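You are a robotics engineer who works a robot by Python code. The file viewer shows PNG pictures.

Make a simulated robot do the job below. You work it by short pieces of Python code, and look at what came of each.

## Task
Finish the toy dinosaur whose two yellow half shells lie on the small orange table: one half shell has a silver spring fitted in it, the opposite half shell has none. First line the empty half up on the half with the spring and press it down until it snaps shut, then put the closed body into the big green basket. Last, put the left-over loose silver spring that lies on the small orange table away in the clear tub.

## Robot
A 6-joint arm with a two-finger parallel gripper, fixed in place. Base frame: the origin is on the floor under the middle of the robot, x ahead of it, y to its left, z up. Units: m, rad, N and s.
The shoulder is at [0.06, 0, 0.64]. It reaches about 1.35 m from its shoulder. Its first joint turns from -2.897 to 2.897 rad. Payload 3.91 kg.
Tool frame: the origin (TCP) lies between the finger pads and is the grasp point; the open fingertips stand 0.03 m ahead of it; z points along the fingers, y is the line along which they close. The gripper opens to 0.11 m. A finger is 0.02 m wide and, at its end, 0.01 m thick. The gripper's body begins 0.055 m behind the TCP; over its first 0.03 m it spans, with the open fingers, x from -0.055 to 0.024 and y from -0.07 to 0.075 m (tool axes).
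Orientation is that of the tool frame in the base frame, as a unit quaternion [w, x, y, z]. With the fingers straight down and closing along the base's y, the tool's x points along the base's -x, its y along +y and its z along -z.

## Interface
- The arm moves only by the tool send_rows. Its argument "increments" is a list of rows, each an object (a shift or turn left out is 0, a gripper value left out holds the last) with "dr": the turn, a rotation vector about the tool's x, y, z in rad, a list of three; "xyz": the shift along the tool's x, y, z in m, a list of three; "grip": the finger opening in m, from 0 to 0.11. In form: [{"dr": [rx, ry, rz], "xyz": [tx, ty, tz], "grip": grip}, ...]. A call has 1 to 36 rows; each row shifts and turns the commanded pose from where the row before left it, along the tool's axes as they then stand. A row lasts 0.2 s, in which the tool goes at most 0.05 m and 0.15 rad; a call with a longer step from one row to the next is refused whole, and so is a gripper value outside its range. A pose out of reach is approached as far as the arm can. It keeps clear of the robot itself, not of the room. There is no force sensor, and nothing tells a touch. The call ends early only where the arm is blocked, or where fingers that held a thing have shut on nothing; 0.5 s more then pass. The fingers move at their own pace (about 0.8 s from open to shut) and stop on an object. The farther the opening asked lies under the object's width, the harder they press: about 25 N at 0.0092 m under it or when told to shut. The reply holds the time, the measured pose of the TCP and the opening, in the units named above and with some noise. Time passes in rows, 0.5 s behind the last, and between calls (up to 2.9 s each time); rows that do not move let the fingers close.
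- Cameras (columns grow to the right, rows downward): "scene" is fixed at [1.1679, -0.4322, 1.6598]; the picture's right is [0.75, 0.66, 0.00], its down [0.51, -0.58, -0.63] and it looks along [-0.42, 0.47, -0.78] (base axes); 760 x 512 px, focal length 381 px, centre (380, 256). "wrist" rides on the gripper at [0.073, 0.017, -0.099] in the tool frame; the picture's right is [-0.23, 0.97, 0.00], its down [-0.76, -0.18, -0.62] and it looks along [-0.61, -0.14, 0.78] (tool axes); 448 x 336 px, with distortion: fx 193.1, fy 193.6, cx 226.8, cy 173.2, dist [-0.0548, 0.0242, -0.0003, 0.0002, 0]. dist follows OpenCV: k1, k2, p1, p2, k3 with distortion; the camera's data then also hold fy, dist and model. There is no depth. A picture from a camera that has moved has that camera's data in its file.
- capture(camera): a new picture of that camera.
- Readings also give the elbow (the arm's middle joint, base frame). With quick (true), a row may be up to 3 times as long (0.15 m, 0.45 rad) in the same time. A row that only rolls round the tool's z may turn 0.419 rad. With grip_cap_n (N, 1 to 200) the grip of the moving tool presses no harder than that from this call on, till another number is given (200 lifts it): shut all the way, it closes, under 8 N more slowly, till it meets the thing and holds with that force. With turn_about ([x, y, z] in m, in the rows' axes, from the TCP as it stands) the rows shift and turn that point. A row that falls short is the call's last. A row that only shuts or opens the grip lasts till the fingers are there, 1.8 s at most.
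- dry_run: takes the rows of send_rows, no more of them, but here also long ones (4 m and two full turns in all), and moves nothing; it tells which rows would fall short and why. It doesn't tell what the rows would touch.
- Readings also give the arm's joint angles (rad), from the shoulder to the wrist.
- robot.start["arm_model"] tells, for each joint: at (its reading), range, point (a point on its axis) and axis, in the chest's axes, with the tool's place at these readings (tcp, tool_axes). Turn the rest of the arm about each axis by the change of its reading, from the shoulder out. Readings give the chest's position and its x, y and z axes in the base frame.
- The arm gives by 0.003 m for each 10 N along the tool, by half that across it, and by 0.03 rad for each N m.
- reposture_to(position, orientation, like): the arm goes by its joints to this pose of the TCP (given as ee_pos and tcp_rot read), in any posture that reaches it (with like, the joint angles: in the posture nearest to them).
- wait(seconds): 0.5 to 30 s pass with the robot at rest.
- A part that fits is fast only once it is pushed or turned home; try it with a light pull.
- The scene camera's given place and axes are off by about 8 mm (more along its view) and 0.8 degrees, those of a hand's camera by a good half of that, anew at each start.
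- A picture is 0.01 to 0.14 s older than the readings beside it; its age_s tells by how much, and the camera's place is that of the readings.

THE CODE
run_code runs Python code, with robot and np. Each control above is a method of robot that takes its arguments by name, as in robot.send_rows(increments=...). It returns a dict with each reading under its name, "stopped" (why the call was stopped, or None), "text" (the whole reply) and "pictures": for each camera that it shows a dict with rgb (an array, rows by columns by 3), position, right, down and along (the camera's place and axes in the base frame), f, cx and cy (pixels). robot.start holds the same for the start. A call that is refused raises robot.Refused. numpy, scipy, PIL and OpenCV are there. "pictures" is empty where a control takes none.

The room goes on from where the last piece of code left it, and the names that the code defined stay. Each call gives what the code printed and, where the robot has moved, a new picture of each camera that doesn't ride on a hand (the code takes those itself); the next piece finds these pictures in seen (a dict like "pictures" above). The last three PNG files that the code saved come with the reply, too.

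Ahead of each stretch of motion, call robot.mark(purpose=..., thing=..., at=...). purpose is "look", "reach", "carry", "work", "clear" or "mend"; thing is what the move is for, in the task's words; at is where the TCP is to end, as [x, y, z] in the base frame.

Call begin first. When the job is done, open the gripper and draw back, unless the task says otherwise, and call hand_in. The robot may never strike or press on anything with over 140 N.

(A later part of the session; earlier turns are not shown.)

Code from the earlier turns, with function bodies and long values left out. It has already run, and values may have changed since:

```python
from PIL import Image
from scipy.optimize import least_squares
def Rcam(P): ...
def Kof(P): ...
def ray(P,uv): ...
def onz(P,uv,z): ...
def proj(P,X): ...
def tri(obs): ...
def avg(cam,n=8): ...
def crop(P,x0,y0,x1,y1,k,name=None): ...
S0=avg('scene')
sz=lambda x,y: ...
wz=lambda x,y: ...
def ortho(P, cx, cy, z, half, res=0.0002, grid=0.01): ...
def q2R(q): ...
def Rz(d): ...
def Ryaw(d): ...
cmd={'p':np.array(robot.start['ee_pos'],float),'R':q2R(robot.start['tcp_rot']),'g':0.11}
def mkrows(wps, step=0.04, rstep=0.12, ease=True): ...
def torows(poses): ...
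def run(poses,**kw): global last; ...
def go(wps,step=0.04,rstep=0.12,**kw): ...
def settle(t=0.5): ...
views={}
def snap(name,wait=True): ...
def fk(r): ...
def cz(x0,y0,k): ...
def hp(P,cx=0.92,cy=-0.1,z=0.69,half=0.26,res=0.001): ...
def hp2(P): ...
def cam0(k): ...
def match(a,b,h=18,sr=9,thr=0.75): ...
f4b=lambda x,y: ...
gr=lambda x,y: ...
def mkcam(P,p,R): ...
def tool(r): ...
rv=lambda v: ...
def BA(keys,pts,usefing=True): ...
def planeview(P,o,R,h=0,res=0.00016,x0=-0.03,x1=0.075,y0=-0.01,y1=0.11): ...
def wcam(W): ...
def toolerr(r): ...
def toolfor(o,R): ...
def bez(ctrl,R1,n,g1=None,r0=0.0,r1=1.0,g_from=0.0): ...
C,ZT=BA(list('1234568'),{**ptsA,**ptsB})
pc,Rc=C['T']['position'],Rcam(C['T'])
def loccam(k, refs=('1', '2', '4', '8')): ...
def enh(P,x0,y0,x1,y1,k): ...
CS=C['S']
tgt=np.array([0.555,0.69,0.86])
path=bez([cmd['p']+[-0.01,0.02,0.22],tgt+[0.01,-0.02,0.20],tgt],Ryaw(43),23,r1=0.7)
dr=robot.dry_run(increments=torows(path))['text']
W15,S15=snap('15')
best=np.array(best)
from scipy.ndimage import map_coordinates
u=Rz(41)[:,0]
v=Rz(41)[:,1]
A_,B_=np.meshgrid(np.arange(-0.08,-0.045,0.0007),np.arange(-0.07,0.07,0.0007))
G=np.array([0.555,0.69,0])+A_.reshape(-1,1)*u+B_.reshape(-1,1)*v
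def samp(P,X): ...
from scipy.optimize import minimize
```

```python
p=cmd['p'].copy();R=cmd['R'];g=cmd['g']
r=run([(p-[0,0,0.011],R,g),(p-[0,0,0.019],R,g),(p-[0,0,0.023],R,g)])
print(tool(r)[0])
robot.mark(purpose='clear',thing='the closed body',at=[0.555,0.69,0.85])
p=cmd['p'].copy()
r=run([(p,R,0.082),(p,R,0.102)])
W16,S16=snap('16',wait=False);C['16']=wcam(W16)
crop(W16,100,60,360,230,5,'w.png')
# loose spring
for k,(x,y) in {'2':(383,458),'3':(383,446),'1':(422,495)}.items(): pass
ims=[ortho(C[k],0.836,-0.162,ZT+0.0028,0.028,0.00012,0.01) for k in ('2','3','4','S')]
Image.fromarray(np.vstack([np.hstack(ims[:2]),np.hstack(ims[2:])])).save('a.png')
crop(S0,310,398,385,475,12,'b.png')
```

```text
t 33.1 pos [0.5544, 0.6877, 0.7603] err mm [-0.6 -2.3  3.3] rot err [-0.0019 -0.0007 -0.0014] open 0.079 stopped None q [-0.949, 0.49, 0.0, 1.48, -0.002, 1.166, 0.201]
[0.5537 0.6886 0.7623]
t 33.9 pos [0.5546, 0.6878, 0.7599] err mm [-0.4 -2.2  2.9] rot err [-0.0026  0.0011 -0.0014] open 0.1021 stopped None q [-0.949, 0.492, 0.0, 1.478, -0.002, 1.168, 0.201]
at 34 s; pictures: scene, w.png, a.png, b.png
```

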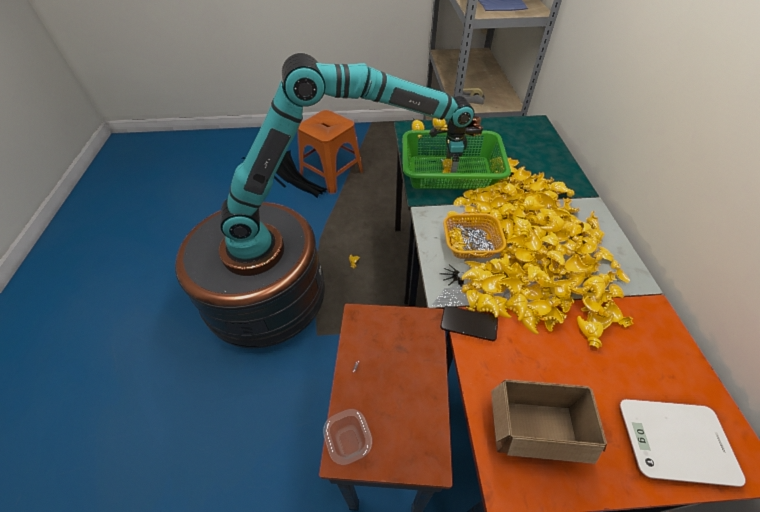

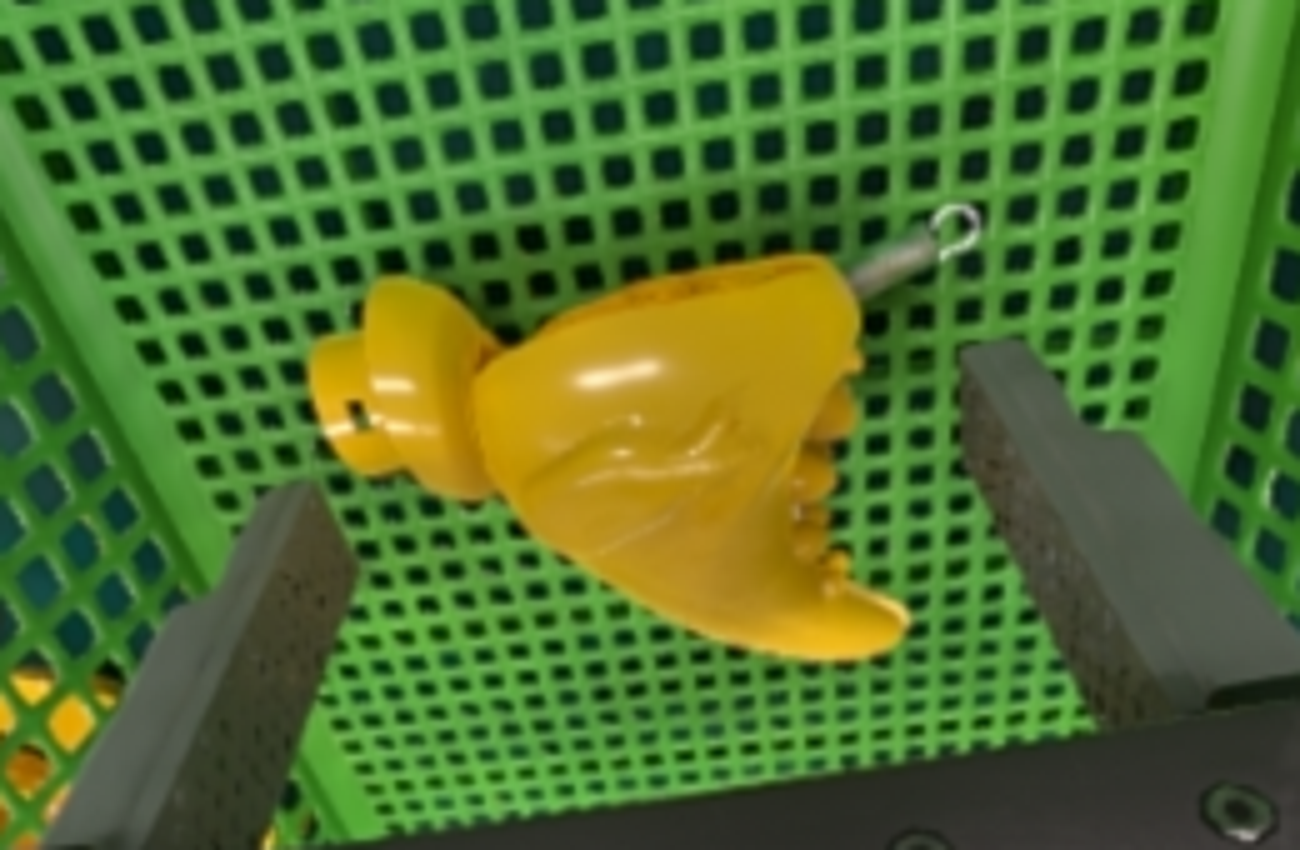

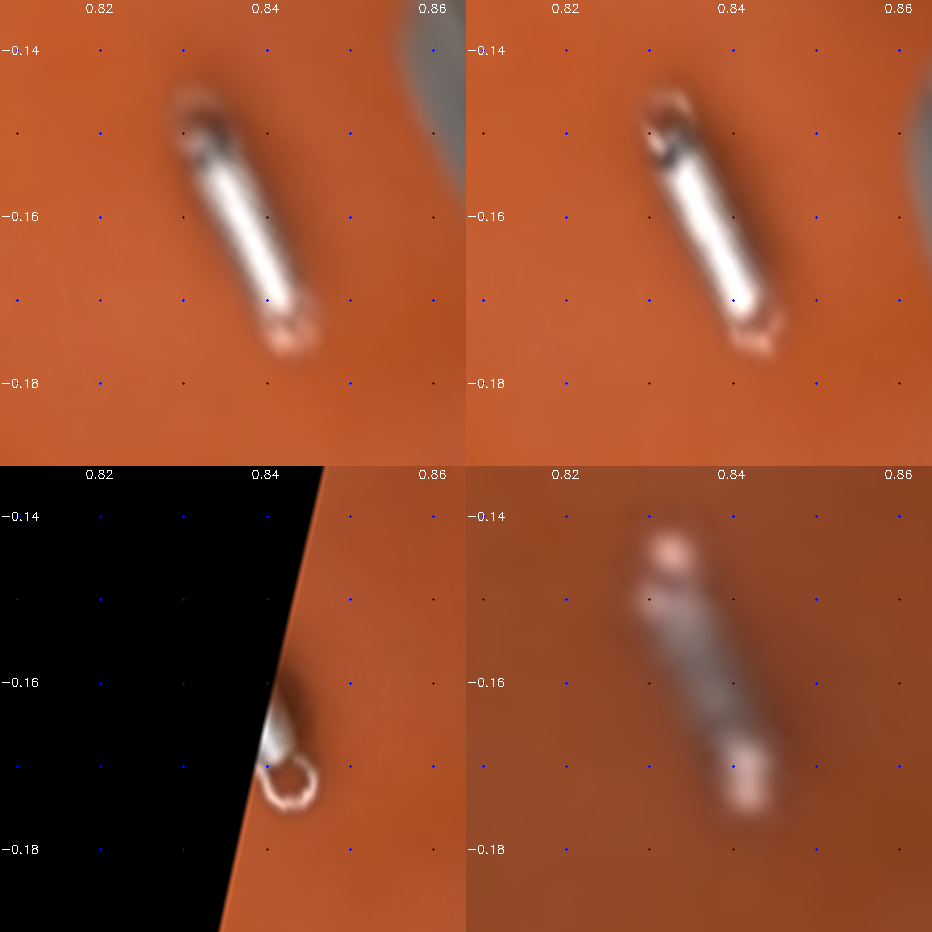

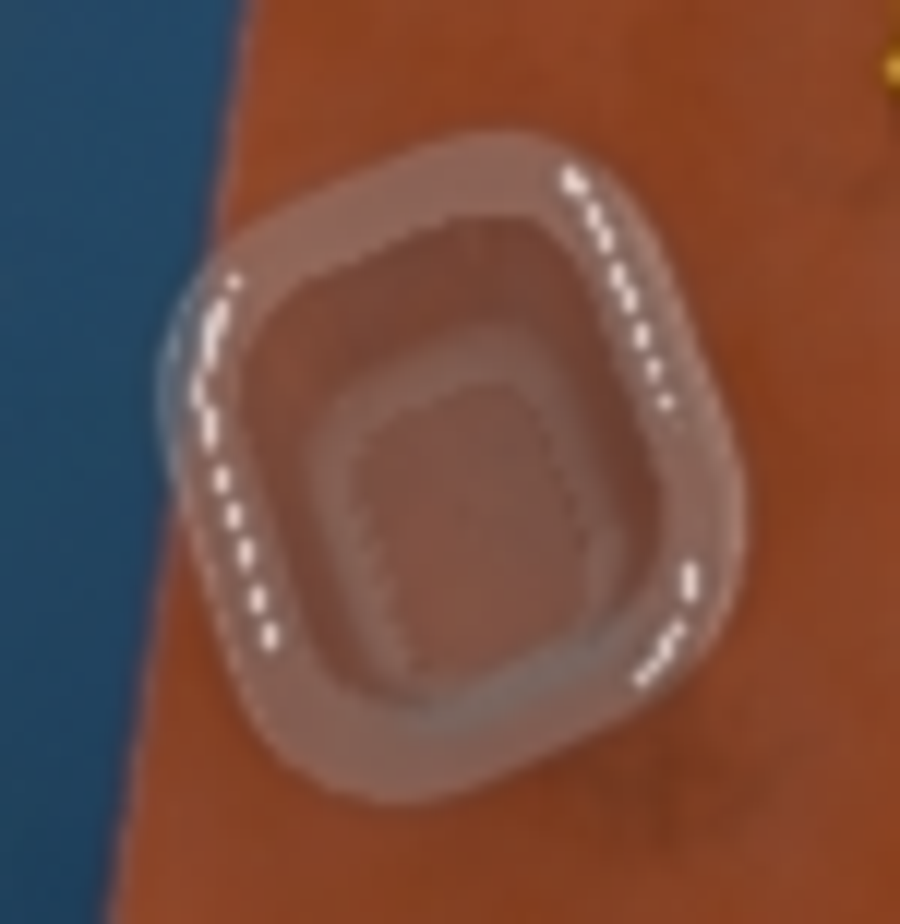

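```python
ps=np.array([0.8374,-0.1605,ZT+0.0295+0.0012]);Rs=Ryaw(-67)
pre=ps+[0,0,0.025]
full=bez([cmd['p']+[0,0,0.30],np.array([0.60,0.55,1.0]),pre+[-0.01,0.03,0.28],pre],Rs,30,g1=0.03,r0=0.16,r1=0.92,g_from=0.2)
for p,R,g in full: print(p,round(g,3))
dr=robot.dry_run(increments=torows(full))['text'];print(dr)
ft=cz(310,398,12)
print('floor',onz(CS,[ft(478,545)],0.702))
for z in (0.74,0.75,0.76,0.77): print(onz(CS,[ft(452,468)],z))
ims=[ortho(C[k],0.945,-0.29,0.752,0.09,0.0004,0.01) for k in ('4','5','6','S')]
Image.fromarray(np.vstack([np.hstack(ims[:2]),np.hstack(ims[2:])])).save('a.png')
```

```text
max step 0.03987316509865402 0.08894839590408493
[0.5551 0.6898 0.7729] 0.102
[0.5555 0.6883 0.8048] 0.102
[0.5572 0.6831 0.8443] 0.102
[0.5609 0.672  0.8823] 0.102
[0.5672 0.6527 0.9165] 0.102
[0.5763 0.6249 0.9434] 0.102
[0.5872 0.5917 0.9625] 0.1
[0.5991 0.5559 0.9752] 0.097
[0.6113 0.5189 0.9835] 0.094
[0.6238 0.4813 0.9886] 0.091
[0.6363 0.4436 0.9915] 0.088
[0.6488 0.4058 0.9925] 0.085
[0.6614 0.3679 0.9921] 0.081
[0.6739 0.3301 0.9903] 0.078
[0.6865 0.2924 0.9875] 0.075
[0.699  0.2547 0.9835] 0.072
[0.7115 0.2172 0.9784] 0.069
[0.7239 0.1798 0.9722] 0.065
[0.7363 0.1426 0.9649] 0.062
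[0.7486 0.1057 0.9562] 0.059
[0.7608 0.0691 0.9461] 0.056
[0.7728 0.033  0.9344] 0.053
[ 0.7847 -0.0025  0.9206] 0.05
[ 0.7962 -0.037   0.9043] 0.046
[ 0.8072 -0.0701  0.885 ] 0.043
[ 0.8175 -0.1008  0.8617] 0.04
[ 0.8264 -0.1276  0.8337] 0.037
[ 0.8332 -0.148   0.8003] 0.034
[ 0.8366 -0.158   0.7702] 0.031
[ 0.8374 -0.1605  0.7545] 0.03
every row is in reach
floor [[ 0.9566 -0.3052  0.702 ]]
[[ 0.9522 -0.304   0.74  ]]
[[ 0.9545 -0.3054  0.75  ]]
[[ 0.9569 -0.3069  0.76  ]]
[[ 0.9593 -0.3083  0.77  ]]
at 34 s; pictures: scene, a.png
```

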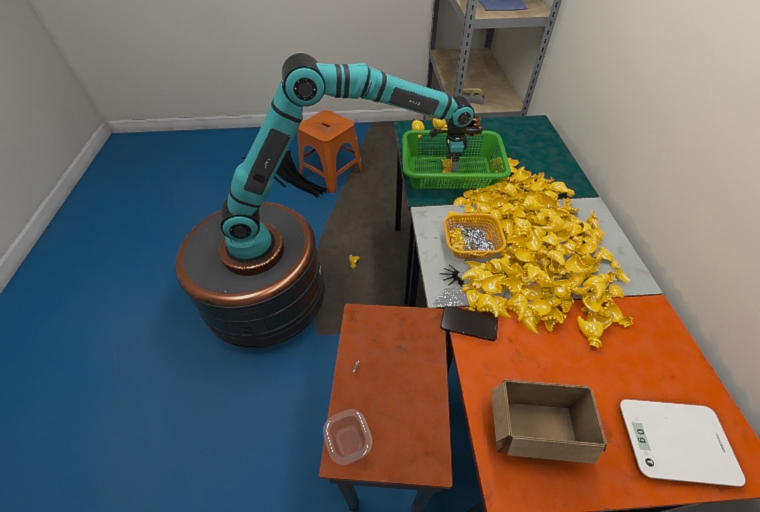

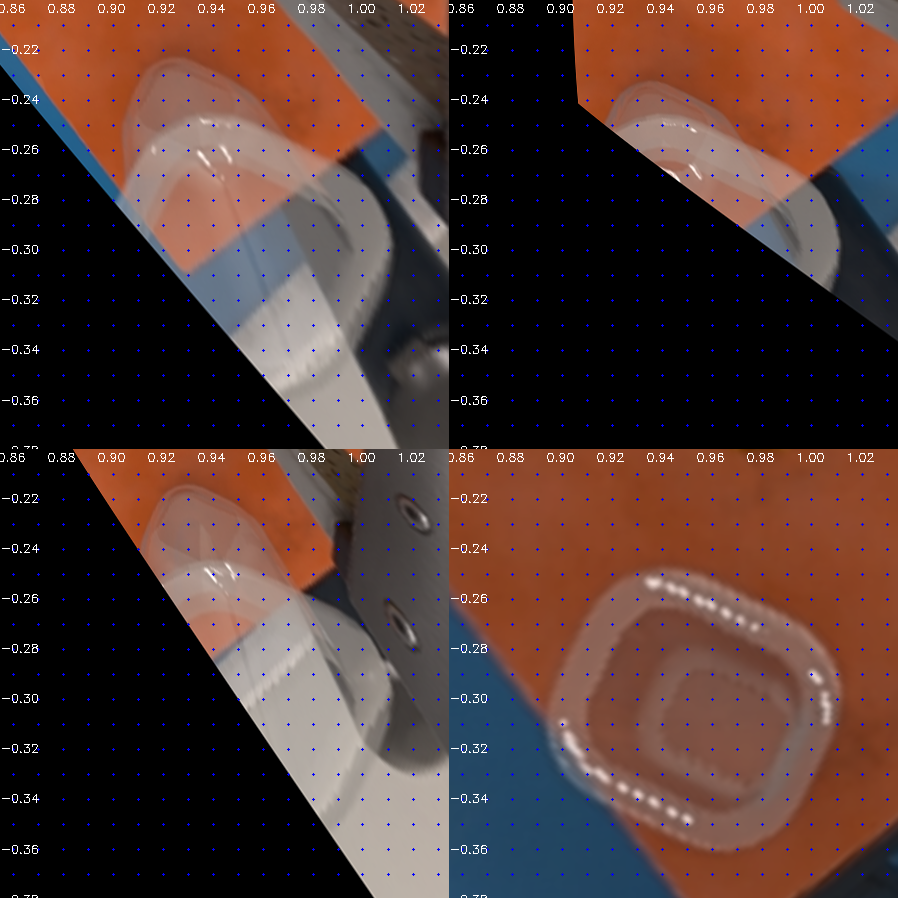

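```python
r=run(full[:3]);W17=avg('wrist',4);crop(W17,150,30,320,170,7,'b.png')
robot.mark(purpose='reach',thing='the loose silver spring',at=ps.tolist())
r=run(full[3:])
W18,S18=snap('18')
def locw(k,refs=('1','2','3','4','8','S')):
    W=views[k][0];p0,R0=tool(W['r'])
    ms={a:match(a,k,sr=16,thr=0.65 if a=='S' else 0.75) for a in refs};ms={a:m for a,m in ms.items() if len(m)}
    def cam(x):
        R=rv(x[3:])@R0;p=p0+x[:3];Q=mkcam(W,p+R@pc,R@Rc);Q['tool']=(p,R);return Q
    f=lambda x:np.concatenate([x[:3]/0.001,x[3:]/0.002]+[((onz(C[a],m[:,:2],ZT)-onz(cam(x),m[:,2:],ZT))[:,:2]).ravel()/0.0006 for a,m in ms.items()])
    s=least_squares(f,np.zeros(6),x_scale=0.001,loss='soft_l1');print('corr',s.x,{a:len(m) for a,m in ms.items()})
    C[k]=cam(s.x);print('tool',C[k]['tool'][0],'cmd',cmd['p'])
locw('18')
Image.fromarray(ortho(C['18'],0.836,-0.162,ZT+0.0028,0.028,0.00012,0.01)).save('a.png')
crop(W18,0,0,448,336,3,'w.png')
```

```text
t 35.6 pos [0.5553, 0.6822, 0.8471] err mm [-1.9 -0.9  2.8] rot err [-0.0026  0.0011 -0.0014] open 0.1021 stopped None q [-0.944, 0.447, 0.0, 1.386, -0.002, 1.306, 0.195]
t 42.3 pos [0.8374, -0.1647, 0.7543] err mm [ 0.  -4.2 -0.2] rot err [ 0.0044 -0.0005 -0.0028] open 0.0309 stopped None q [0.209, 0.41, 0.0, 1.62, 0.003, 1.107, 0.96]
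settled [0.8374, -0.1645, 0.7544] err mm [ 0.  -4.  -0.1] rot [ 0.0044 -0.0005 -0.0028] open 0.0309
corr [ 0.0007  0.0002  0.0012 -0.      0.0033 -0.0029] {'1': 18, '2': 16, '3': 20, '4': 20, 'S': 38}
tool [ 0.8383 -0.1626  0.7553] cmd [ 0.8374 -0.1605  0.7545]
at 43 s; pictures: scene, b.png, a.png, w.png
```

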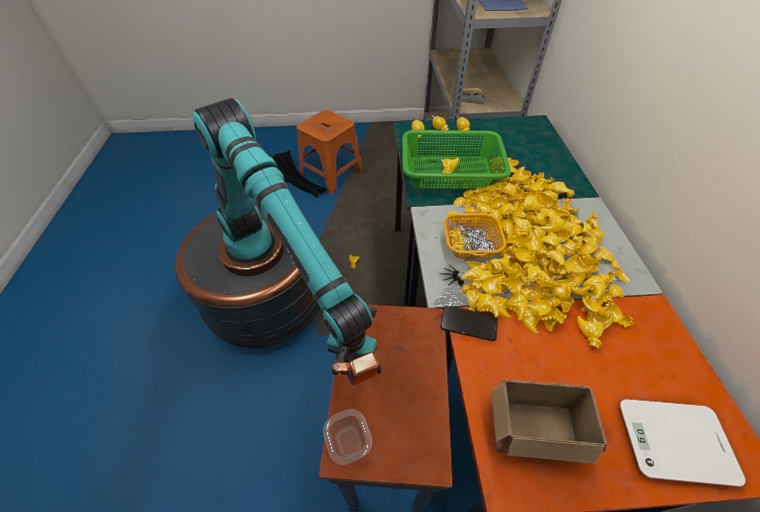

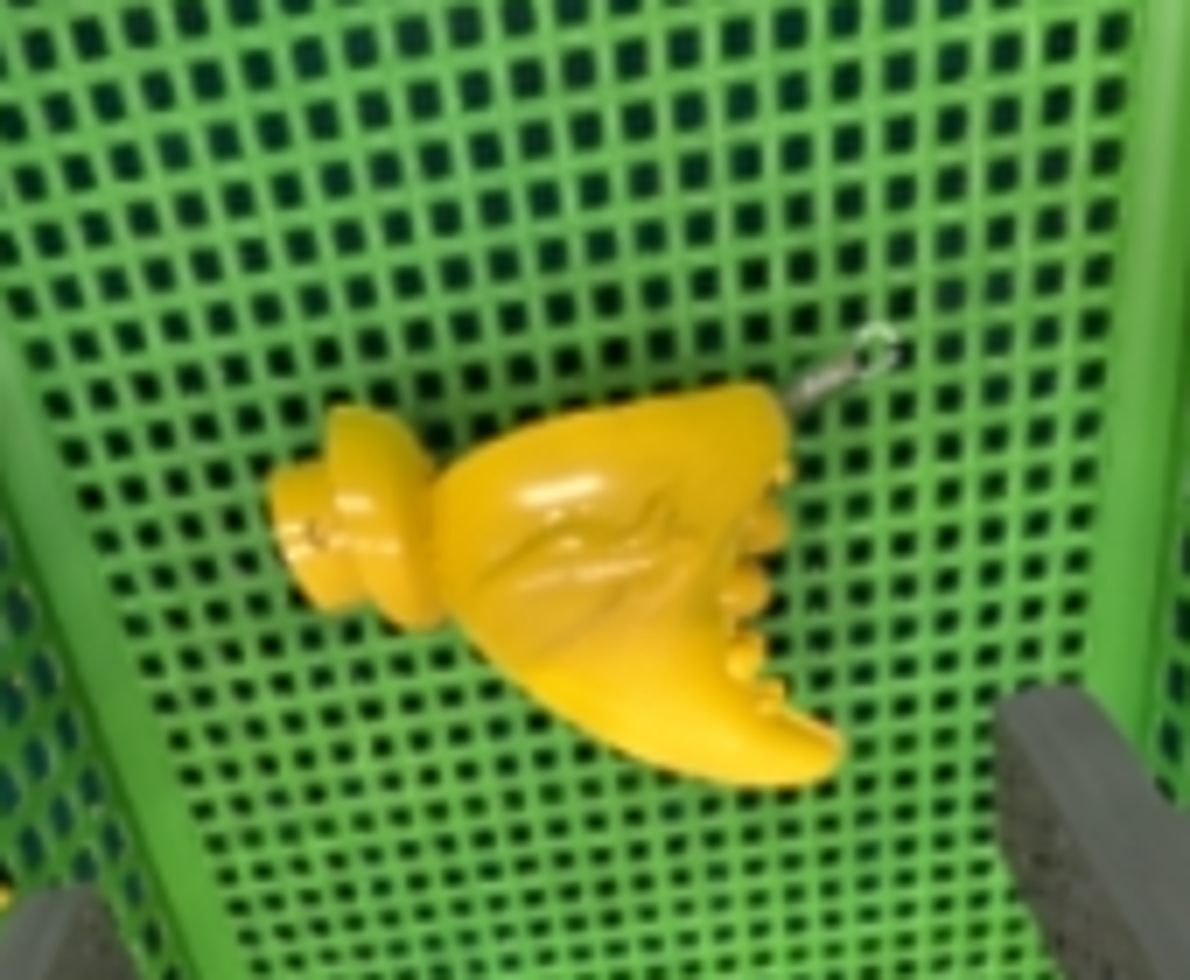

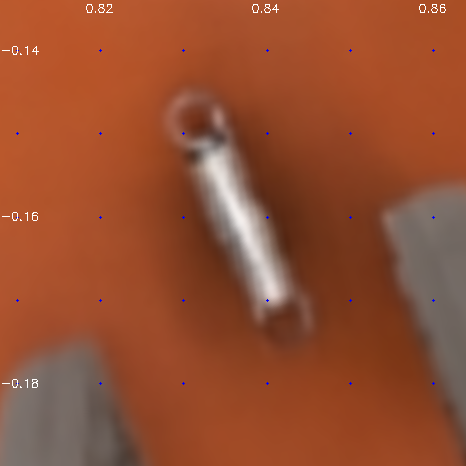

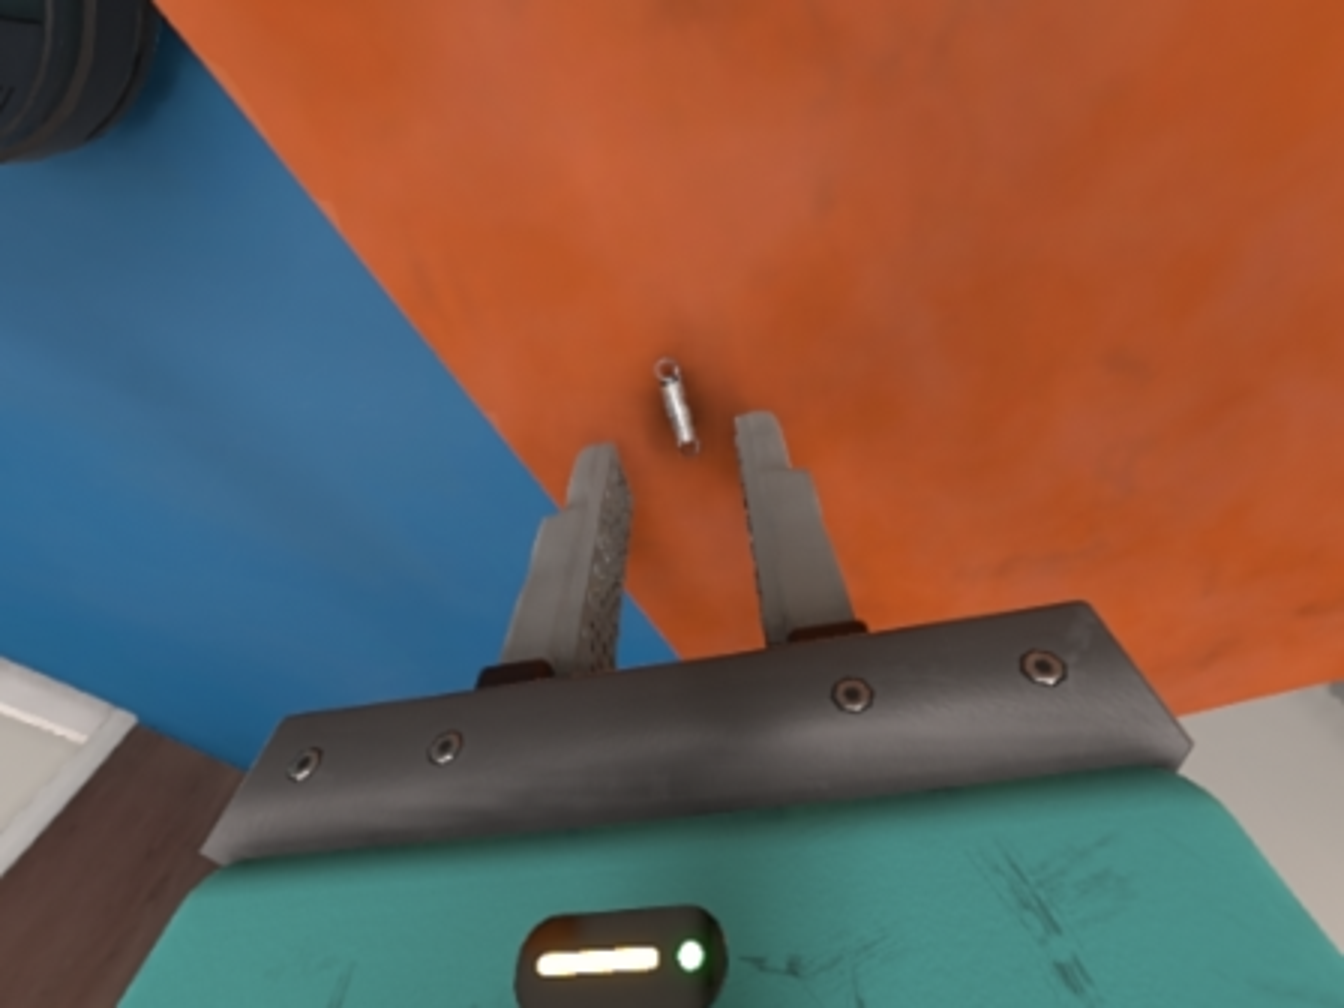

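```python
d=np.array([0.837,-0.1605,ZT+0.0305])-C['18']['tool'][0];p=cmd['p'].copy()
r=run([(p+d*0.4,Rs,0.026),(p+d*0.8,Rs,0.022),(p+d,Rs,0.018)])
W19,S19=snap('19',wait=False);locw('19');print('tip above table',C['19']['tool'][0][2]-0.0295-ZT)
crop(W19,175,110,285,200,10,'w.png')
```

```text
t 43.7 pos [0.8341, -0.1613, 0.7309] err mm [-2.  -2.9  2.4] rot err [ 0.0039  0.0022 -0.0028] open 0.0179 stopped None q [0.206, 0.422, 0.0, 1.649, 0.003, 1.066, 0.963]
corr [ 0.0005  0.0003  0.0012  0.0019  0.0037 -0.0015] {'1': 17, '2': 15, '3': 18, '4': 20, '8': 11, 'S': 30}
tool [ 0.8362 -0.1597  0.7311] cmd [ 0.8361 -0.1584  0.7285]
tip above table 0.002855034613533536
at 44 s; pictures: scene, w.png
```

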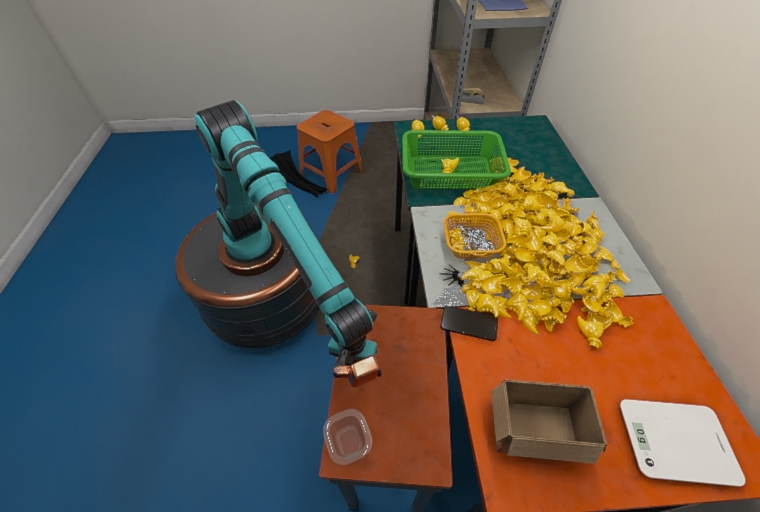

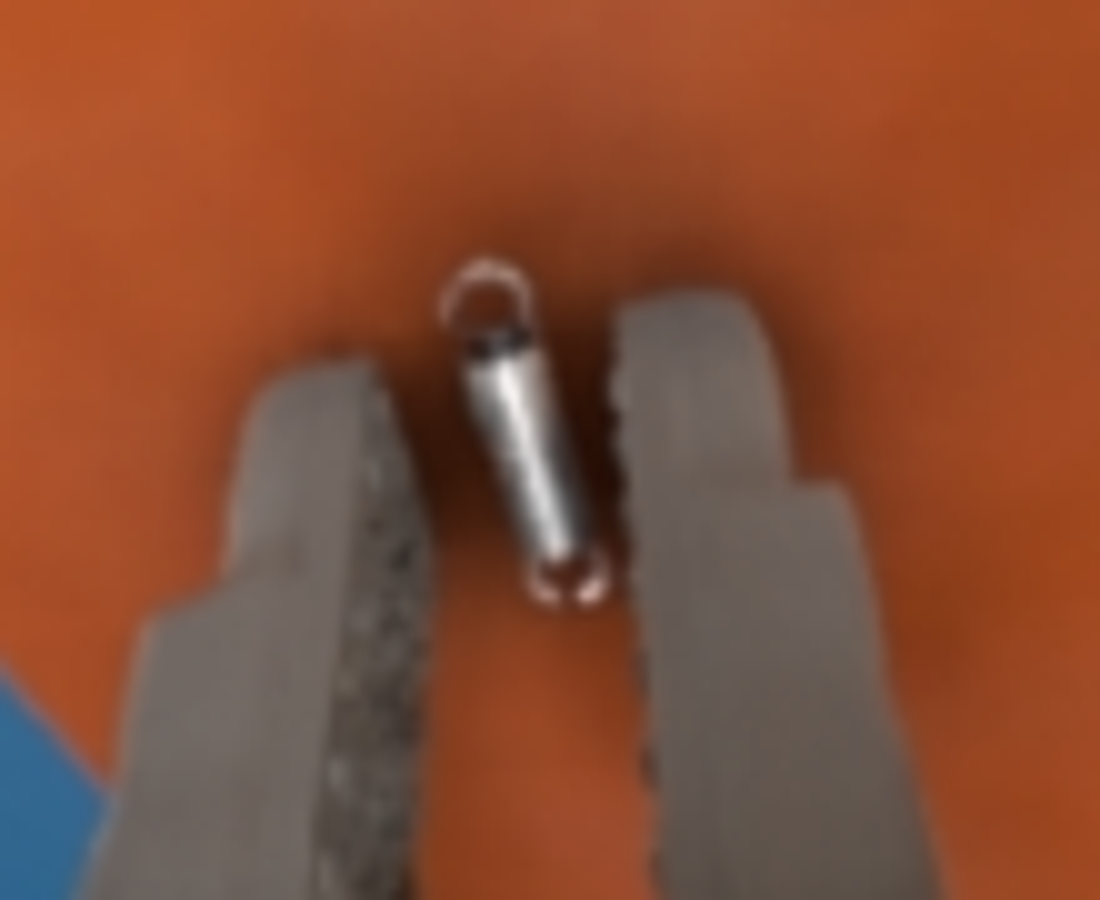

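```python
p=cmd['p']+[0.0003,-0.0003,-0.0023]
r=run([(p,Rs,0.018),(p,Rs,0.014),(p,Rs,0.0)],grip_cap_n=12)
W20,S20=snap('20',wait=False);locw('20');print('tip above table',C['20']['tool'][0][2]-0.0295-ZT)
crop(W20,175,110,285,200,10,'w.png')
```

```text
t 45.2 pos [0.8344, -0.1609, 0.7309] err mm [-2.  -2.2  4.7] rot err [ 0.0011  0.0017 -0.0028] open 0.0053 stopped None q [0.204, 0.424, 0.0, 1.649, 0.0, 1.066, 0.967]
corr [ 0.0009 -0.0002  0.0017  0.0006  0.0017 -0.0015] {'1': 17, '2': 15, '3': 17, '4': 21, '8': 1, 'S': 31}
tool [ 0.8364 -0.1592  0.7308] cmd [ 0.8364 -0.1587  0.7262]
tip above table 0.0025278378931263834
at 45 s; pictures: scene, w.png
```

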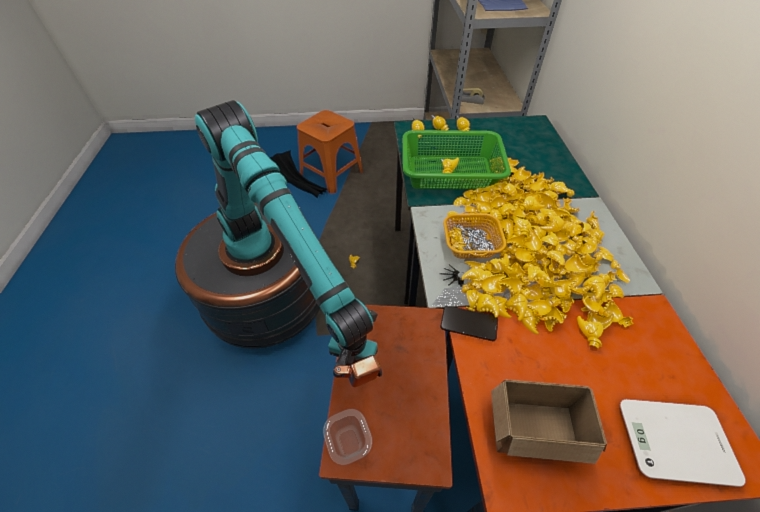

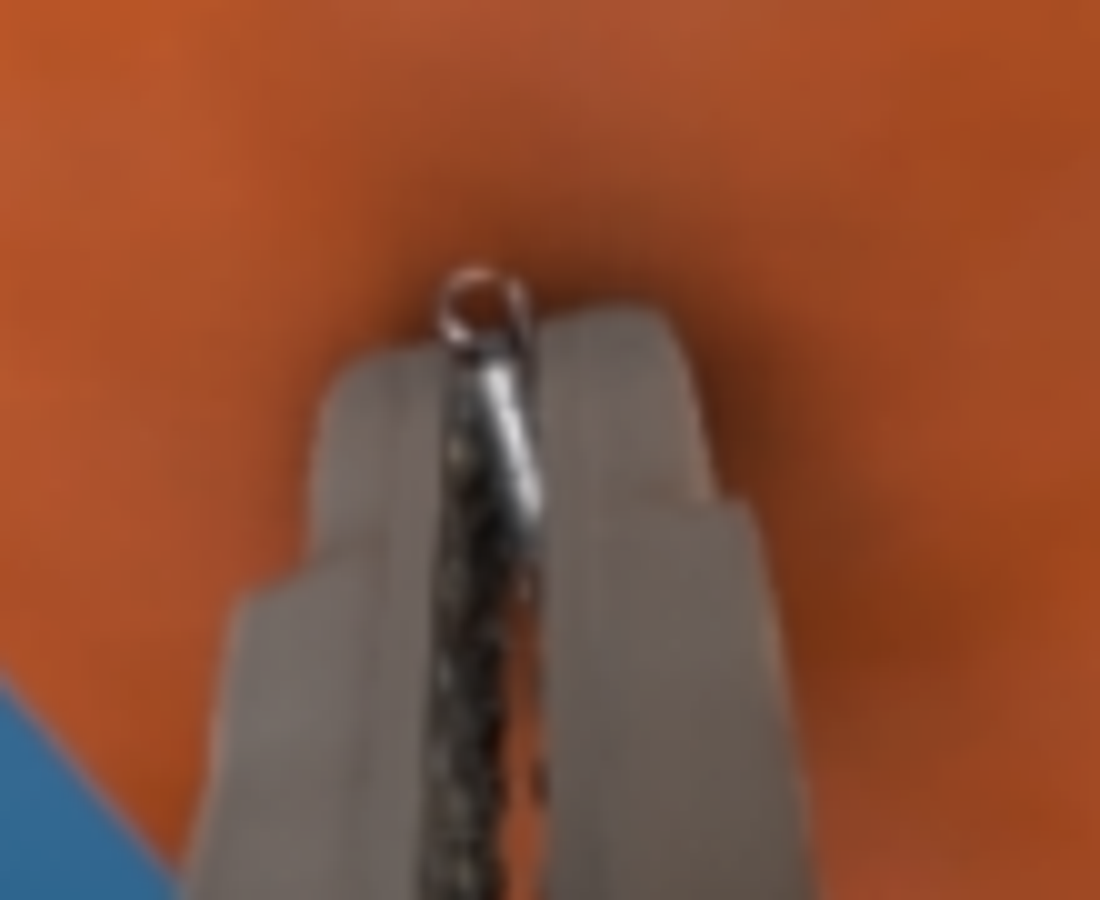

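```python
pt=np.array([0.9555,-0.304,0.80])
path=bez([cmd['p']+[0,0,0.12],pt+[0,0,0.075],pt],Ryaw(-70),11)
for p,R,g in path: print(p)
dr=robot.dry_run(increments=torows(path))['text'];print(dr)
robot.mark(purpose='carry',thing='the loose silver spring',at=[0.9555,-0.305,0.738])
r=run(path)
W21,S21=snap('21',wait=False);C['21']=wcam(W21);print(C['21']['tool'][0])
crop(W21,0,0,448,336,3,'w.png')
Image.fromarray(np.hstack([ortho(C['21'],0.955,-0.305,z,0.08,0.0003,0.01) for z in (0.755,0.702)])).save('a.png')
```

```text
max step 0.02891371803858516 0.005570199740407464
[ 0.8368 -0.1591  0.7377]
[ 0.8399 -0.163   0.7603]
[ 0.8483 -0.1732  0.786 ]
[ 0.8607 -0.1883  0.8073]
[ 0.8758 -0.2067  0.8235]
[ 0.8927 -0.2274  0.8347]
[ 0.9107 -0.2493  0.8406]
[ 0.929  -0.2716  0.84  ]
[ 0.9459 -0.2923  0.8298]
[ 0.9545 -0.3027  0.8114]
[ 0.9555 -0.304   0.8   ]
every row is in reach
t 48.0 pos [0.9542, -0.307, 0.8022] err mm [-1.3 -3.   2.2] rot err [0.0051 0.0038 0.0008] open 0.0054 stopped None q [0.332, 0.651, 0.0, 1.131, 0.003, 1.358, 0.89]
[ 0.9544 -0.3067  0.803 ]
at 48 s; pictures: scene, w.png, a.png
```

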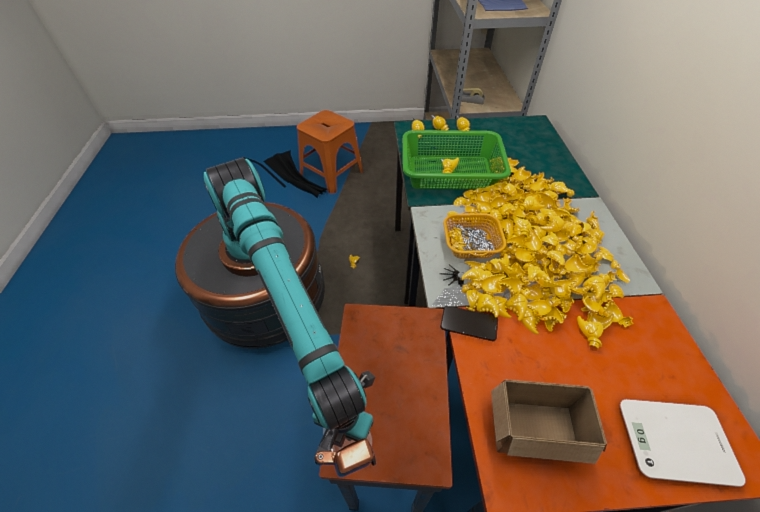

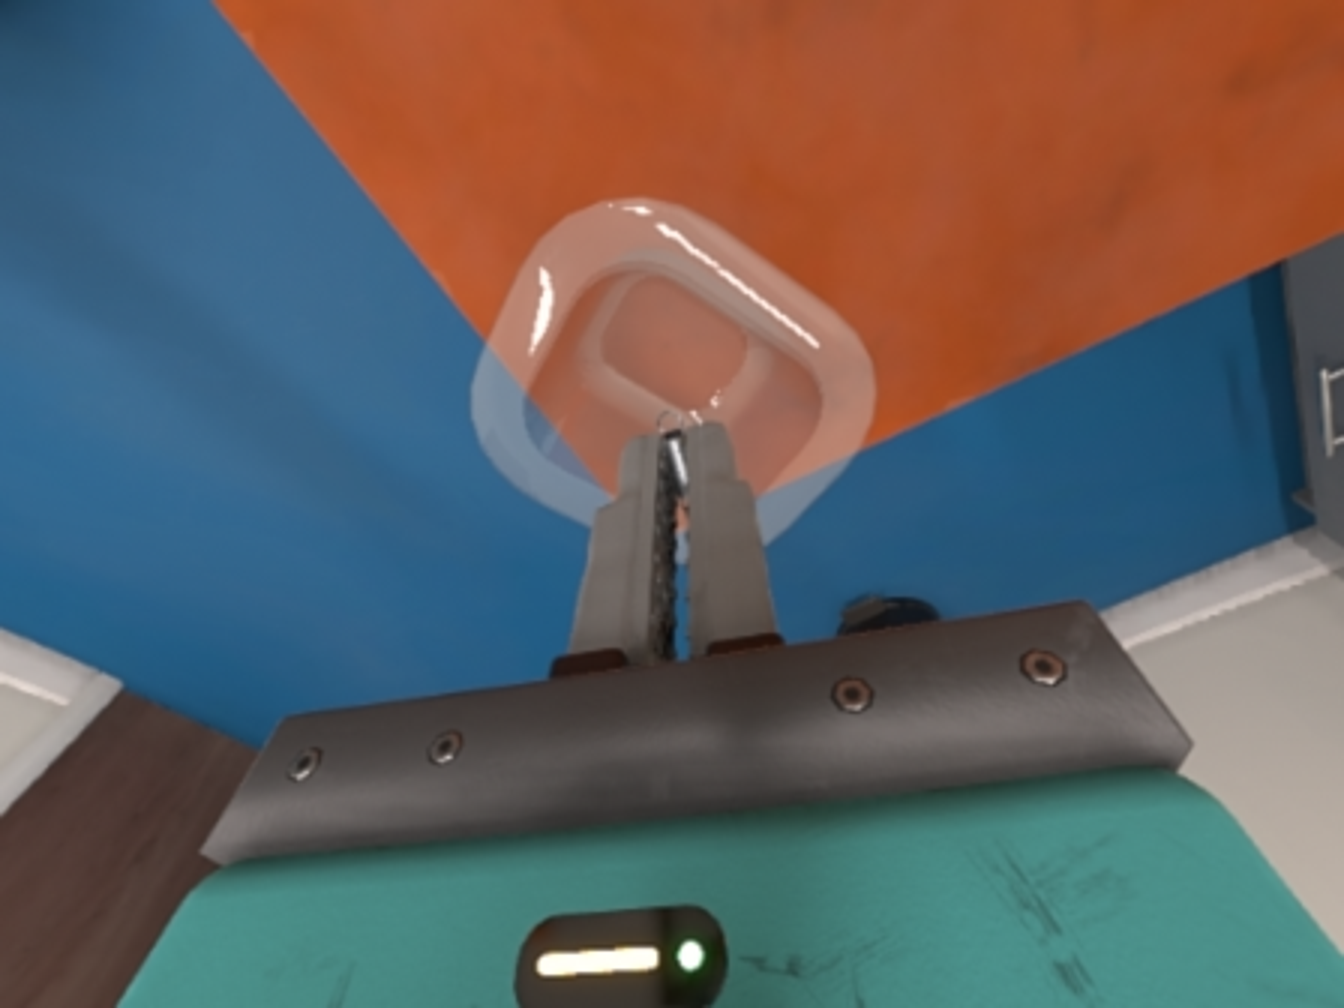

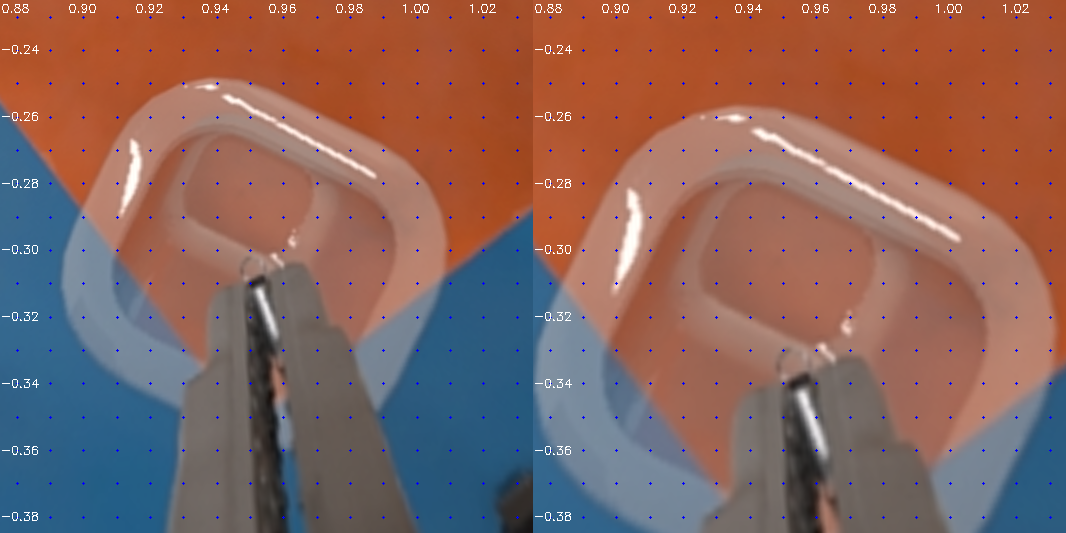

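```python
p=cmd['p'].copy();R=cmd['R'];d=np.array([-0.0022,0.0025,-0.065])
r=run([(p+d*t,R,0.0) for t in (0.2,0.5,0.75,0.92,1.0)]);print(tool(r)[0])
robot.mark(purpose='clear',thing='the loose silver spring',at=[0.92,-0.25,0.90])
r=run([(cmd['p'],R,0.018)])
W22,S22=snap('22',wait=False)
crop(W22,130,90,330,240,6,'w.png')
```

```text
t 49.6 pos [0.9514, -0.3038, 0.7373] err mm [-1.9 -2.3  2.3] rot err [0.0051 0.0038 0.0008] open 0.0054 stopped None q [0.328, 0.667, 0.0, 1.225, 0.003, 1.248, 0.892]
[ 0.9517 -0.3018  0.7372]
t 50.2 pos [0.9519, -0.3039, 0.7371] err mm [-1.4 -2.4  2.1] rot err [0.0067 0.0026 0.0019] open 0.0183 stopped None q [0.328, 0.668, 0.0, 1.222, 0.003, 1.251, 0.892]
at 50 s; pictures: scene, w.png
```

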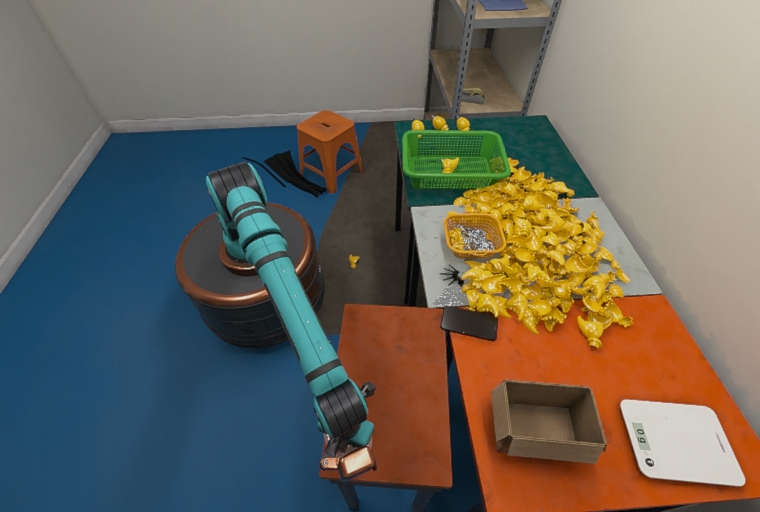

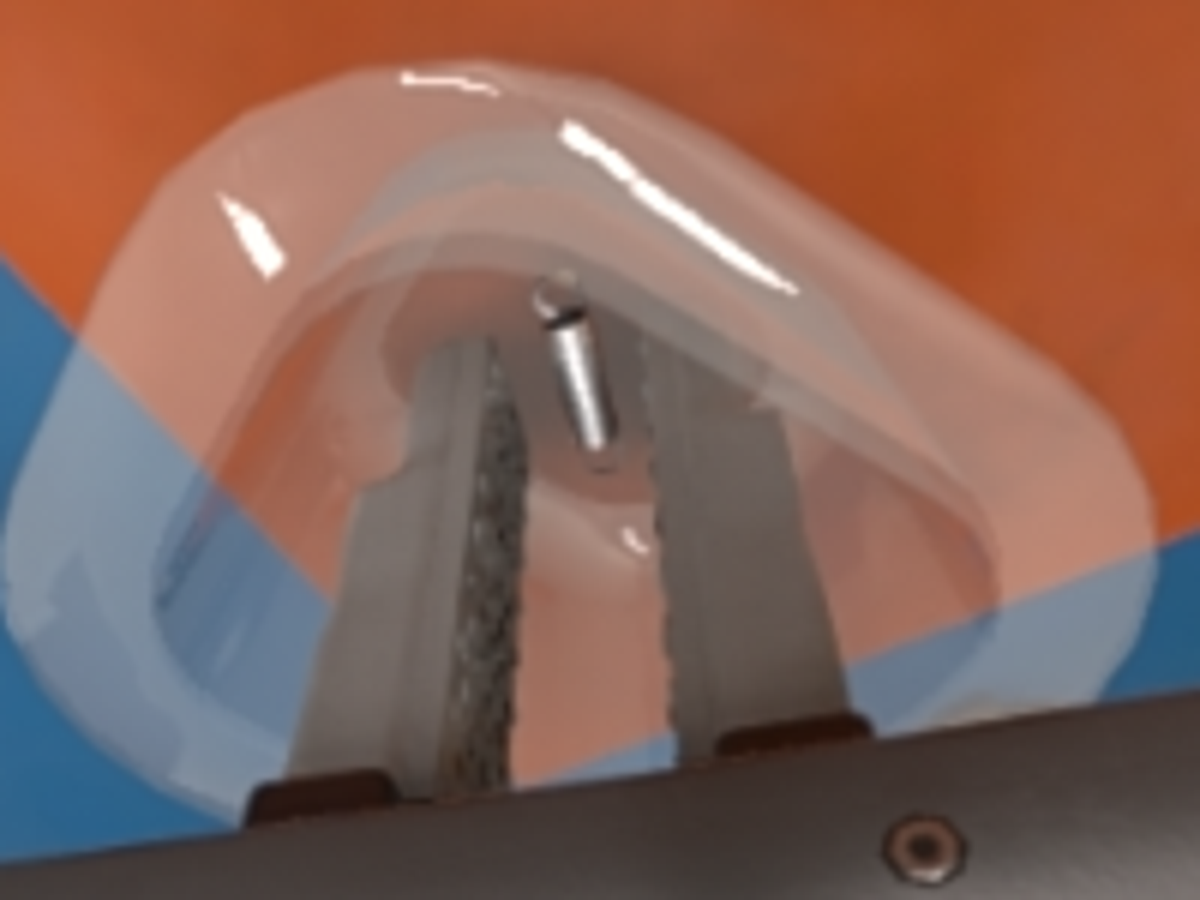

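```python
end=np.array([0.88,-0.19,0.92])
robot.mark(purpose='clear',thing='the loose silver spring',at=end.tolist())
path=bez([cmd['p']+[0,0,0.10],cmd['p']+[0,0,0.16],end],cmd['R'],10,g1=0.11,g_from=0.4)
for p,R,g in path: print(p,round(g,3))
r=run(path,grip_cap_n=200)
W23,S23=snap('23',wait=False)
crop(W23,0,0,448,336,3,'w.png')
Image.fromarray(np.vstack([np.hstack([np.array(crop(P,300,395,440,480,5)) for P in (S0,S23)]),np.hstack([np.array(crop(P,385,110,525,210,5)) for P in (S0,S23)])])).save('a.png')
```

```text
max step 0.03105447150276531 0.0
[ 0.9533 -0.3015  0.7474] 0.018
[ 0.9531 -0.3012  0.7723] 0.018
[ 0.9521 -0.2997  0.8033] 0.018
[ 0.949  -0.295   0.8338] 0.018
[ 0.942  -0.2844  0.862 ] 0.033
[ 0.9305 -0.2668  0.8847] 0.052
[ 0.9159 -0.2446  0.9006] 0.07
[ 0.8999 -0.2203  0.9114] 0.088
[ 0.8867 -0.2002  0.9175] 0.103
[ 0.88 -0.19  0.92] 0.11
t 52.8 pos [0.8791, -0.1911, 0.9221] err mm [-0.9 -1.1  2.1] rot err [ 0.0028  0.0005 -0.0009] open 0.1102 stopped None q [0.23, 0.429, 0.0, 1.279, 0.003, 1.431, 0.991]
at 53 s; pictures: scene, w.png, a.png
```

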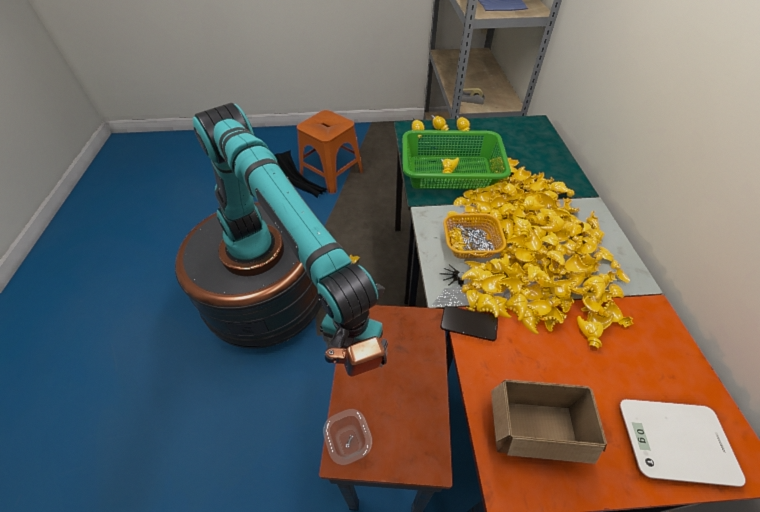

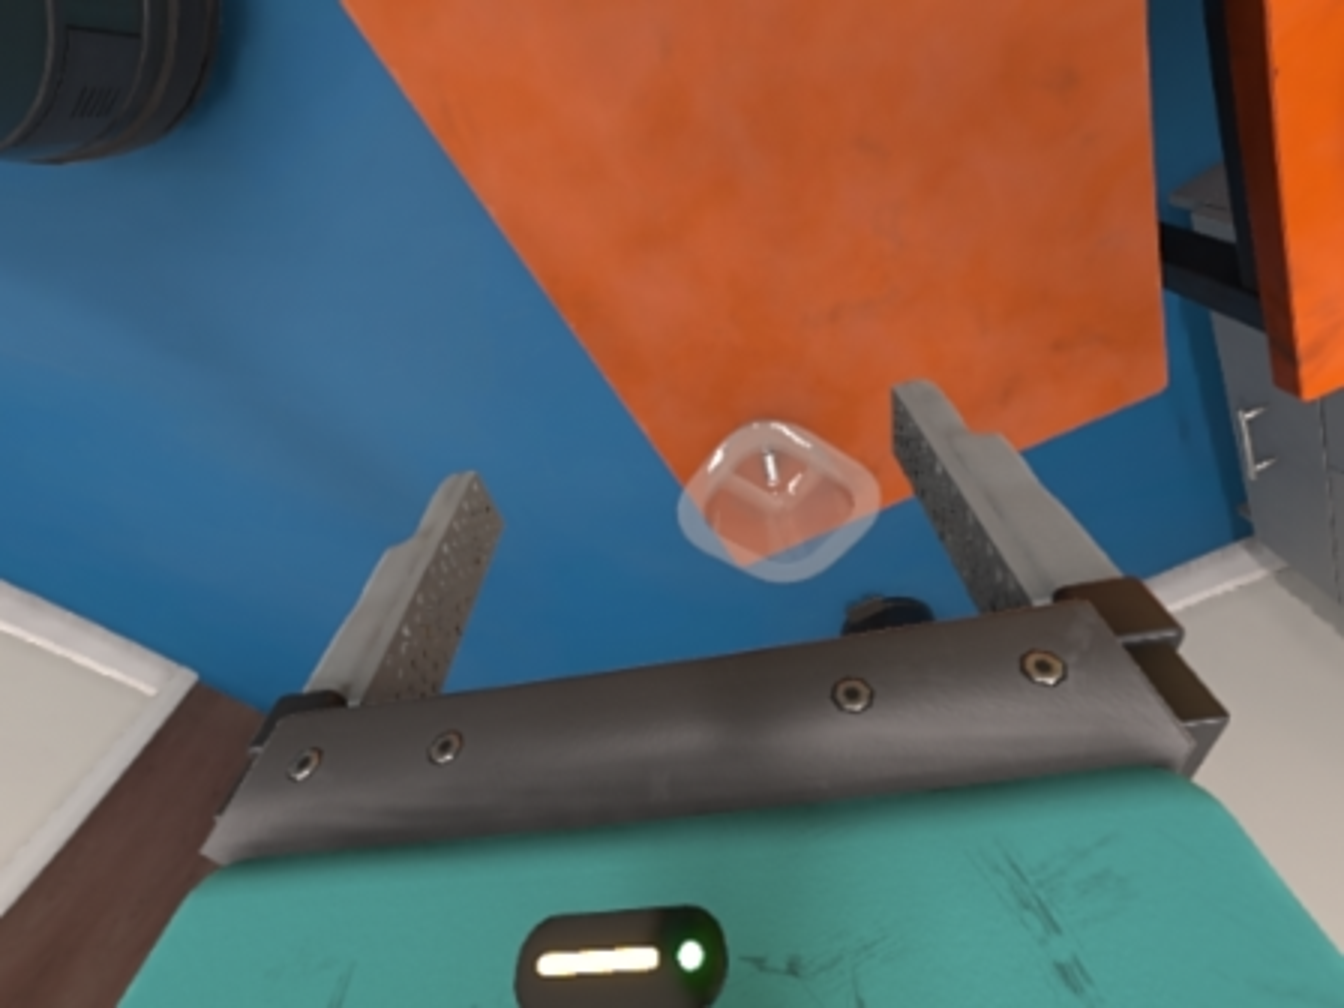

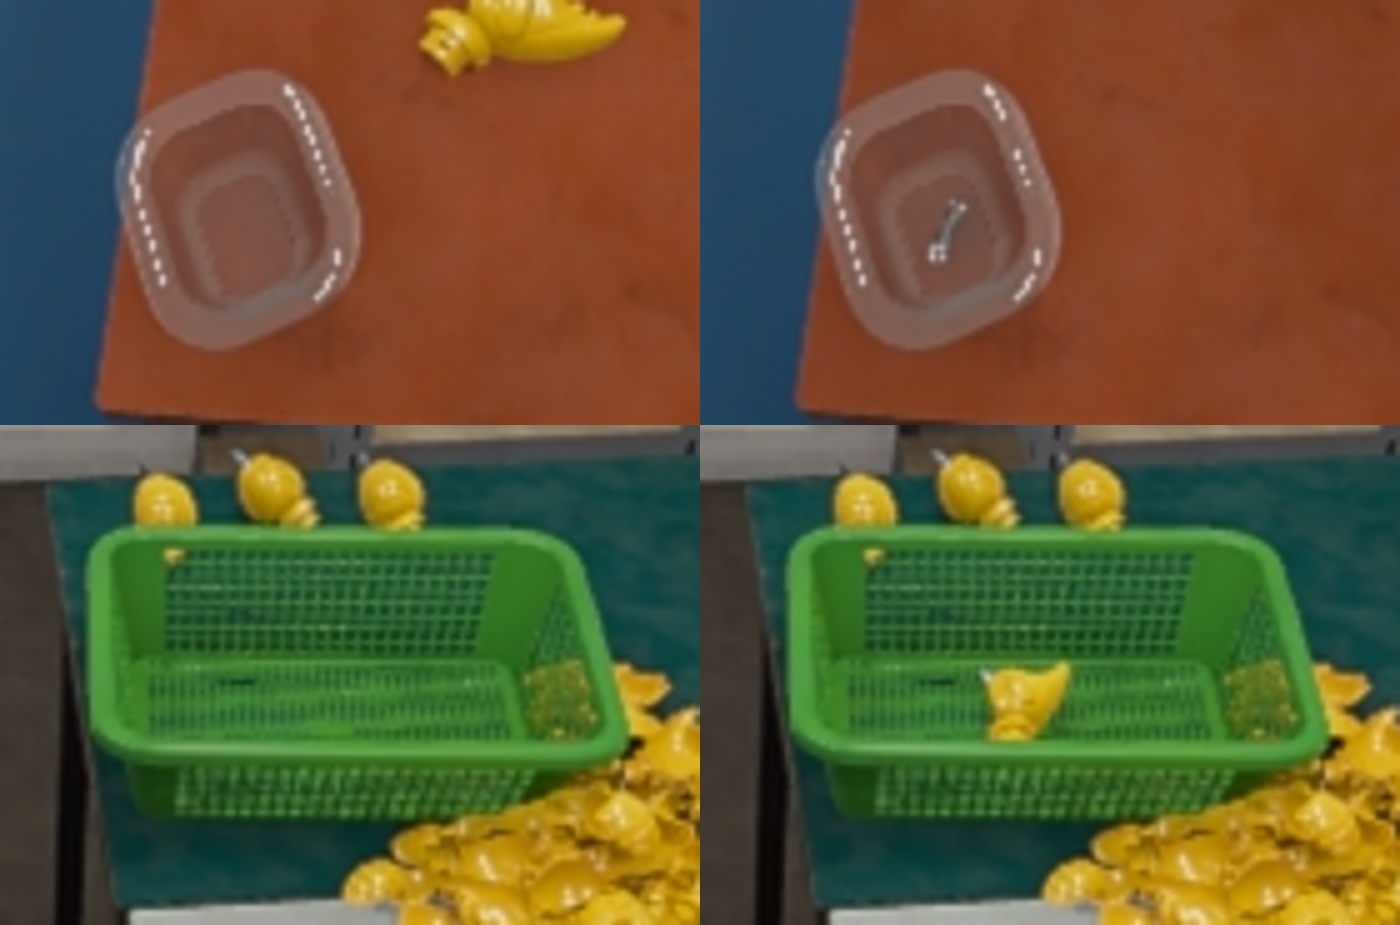

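Request:
hand_in()

```text
Handed in.
```

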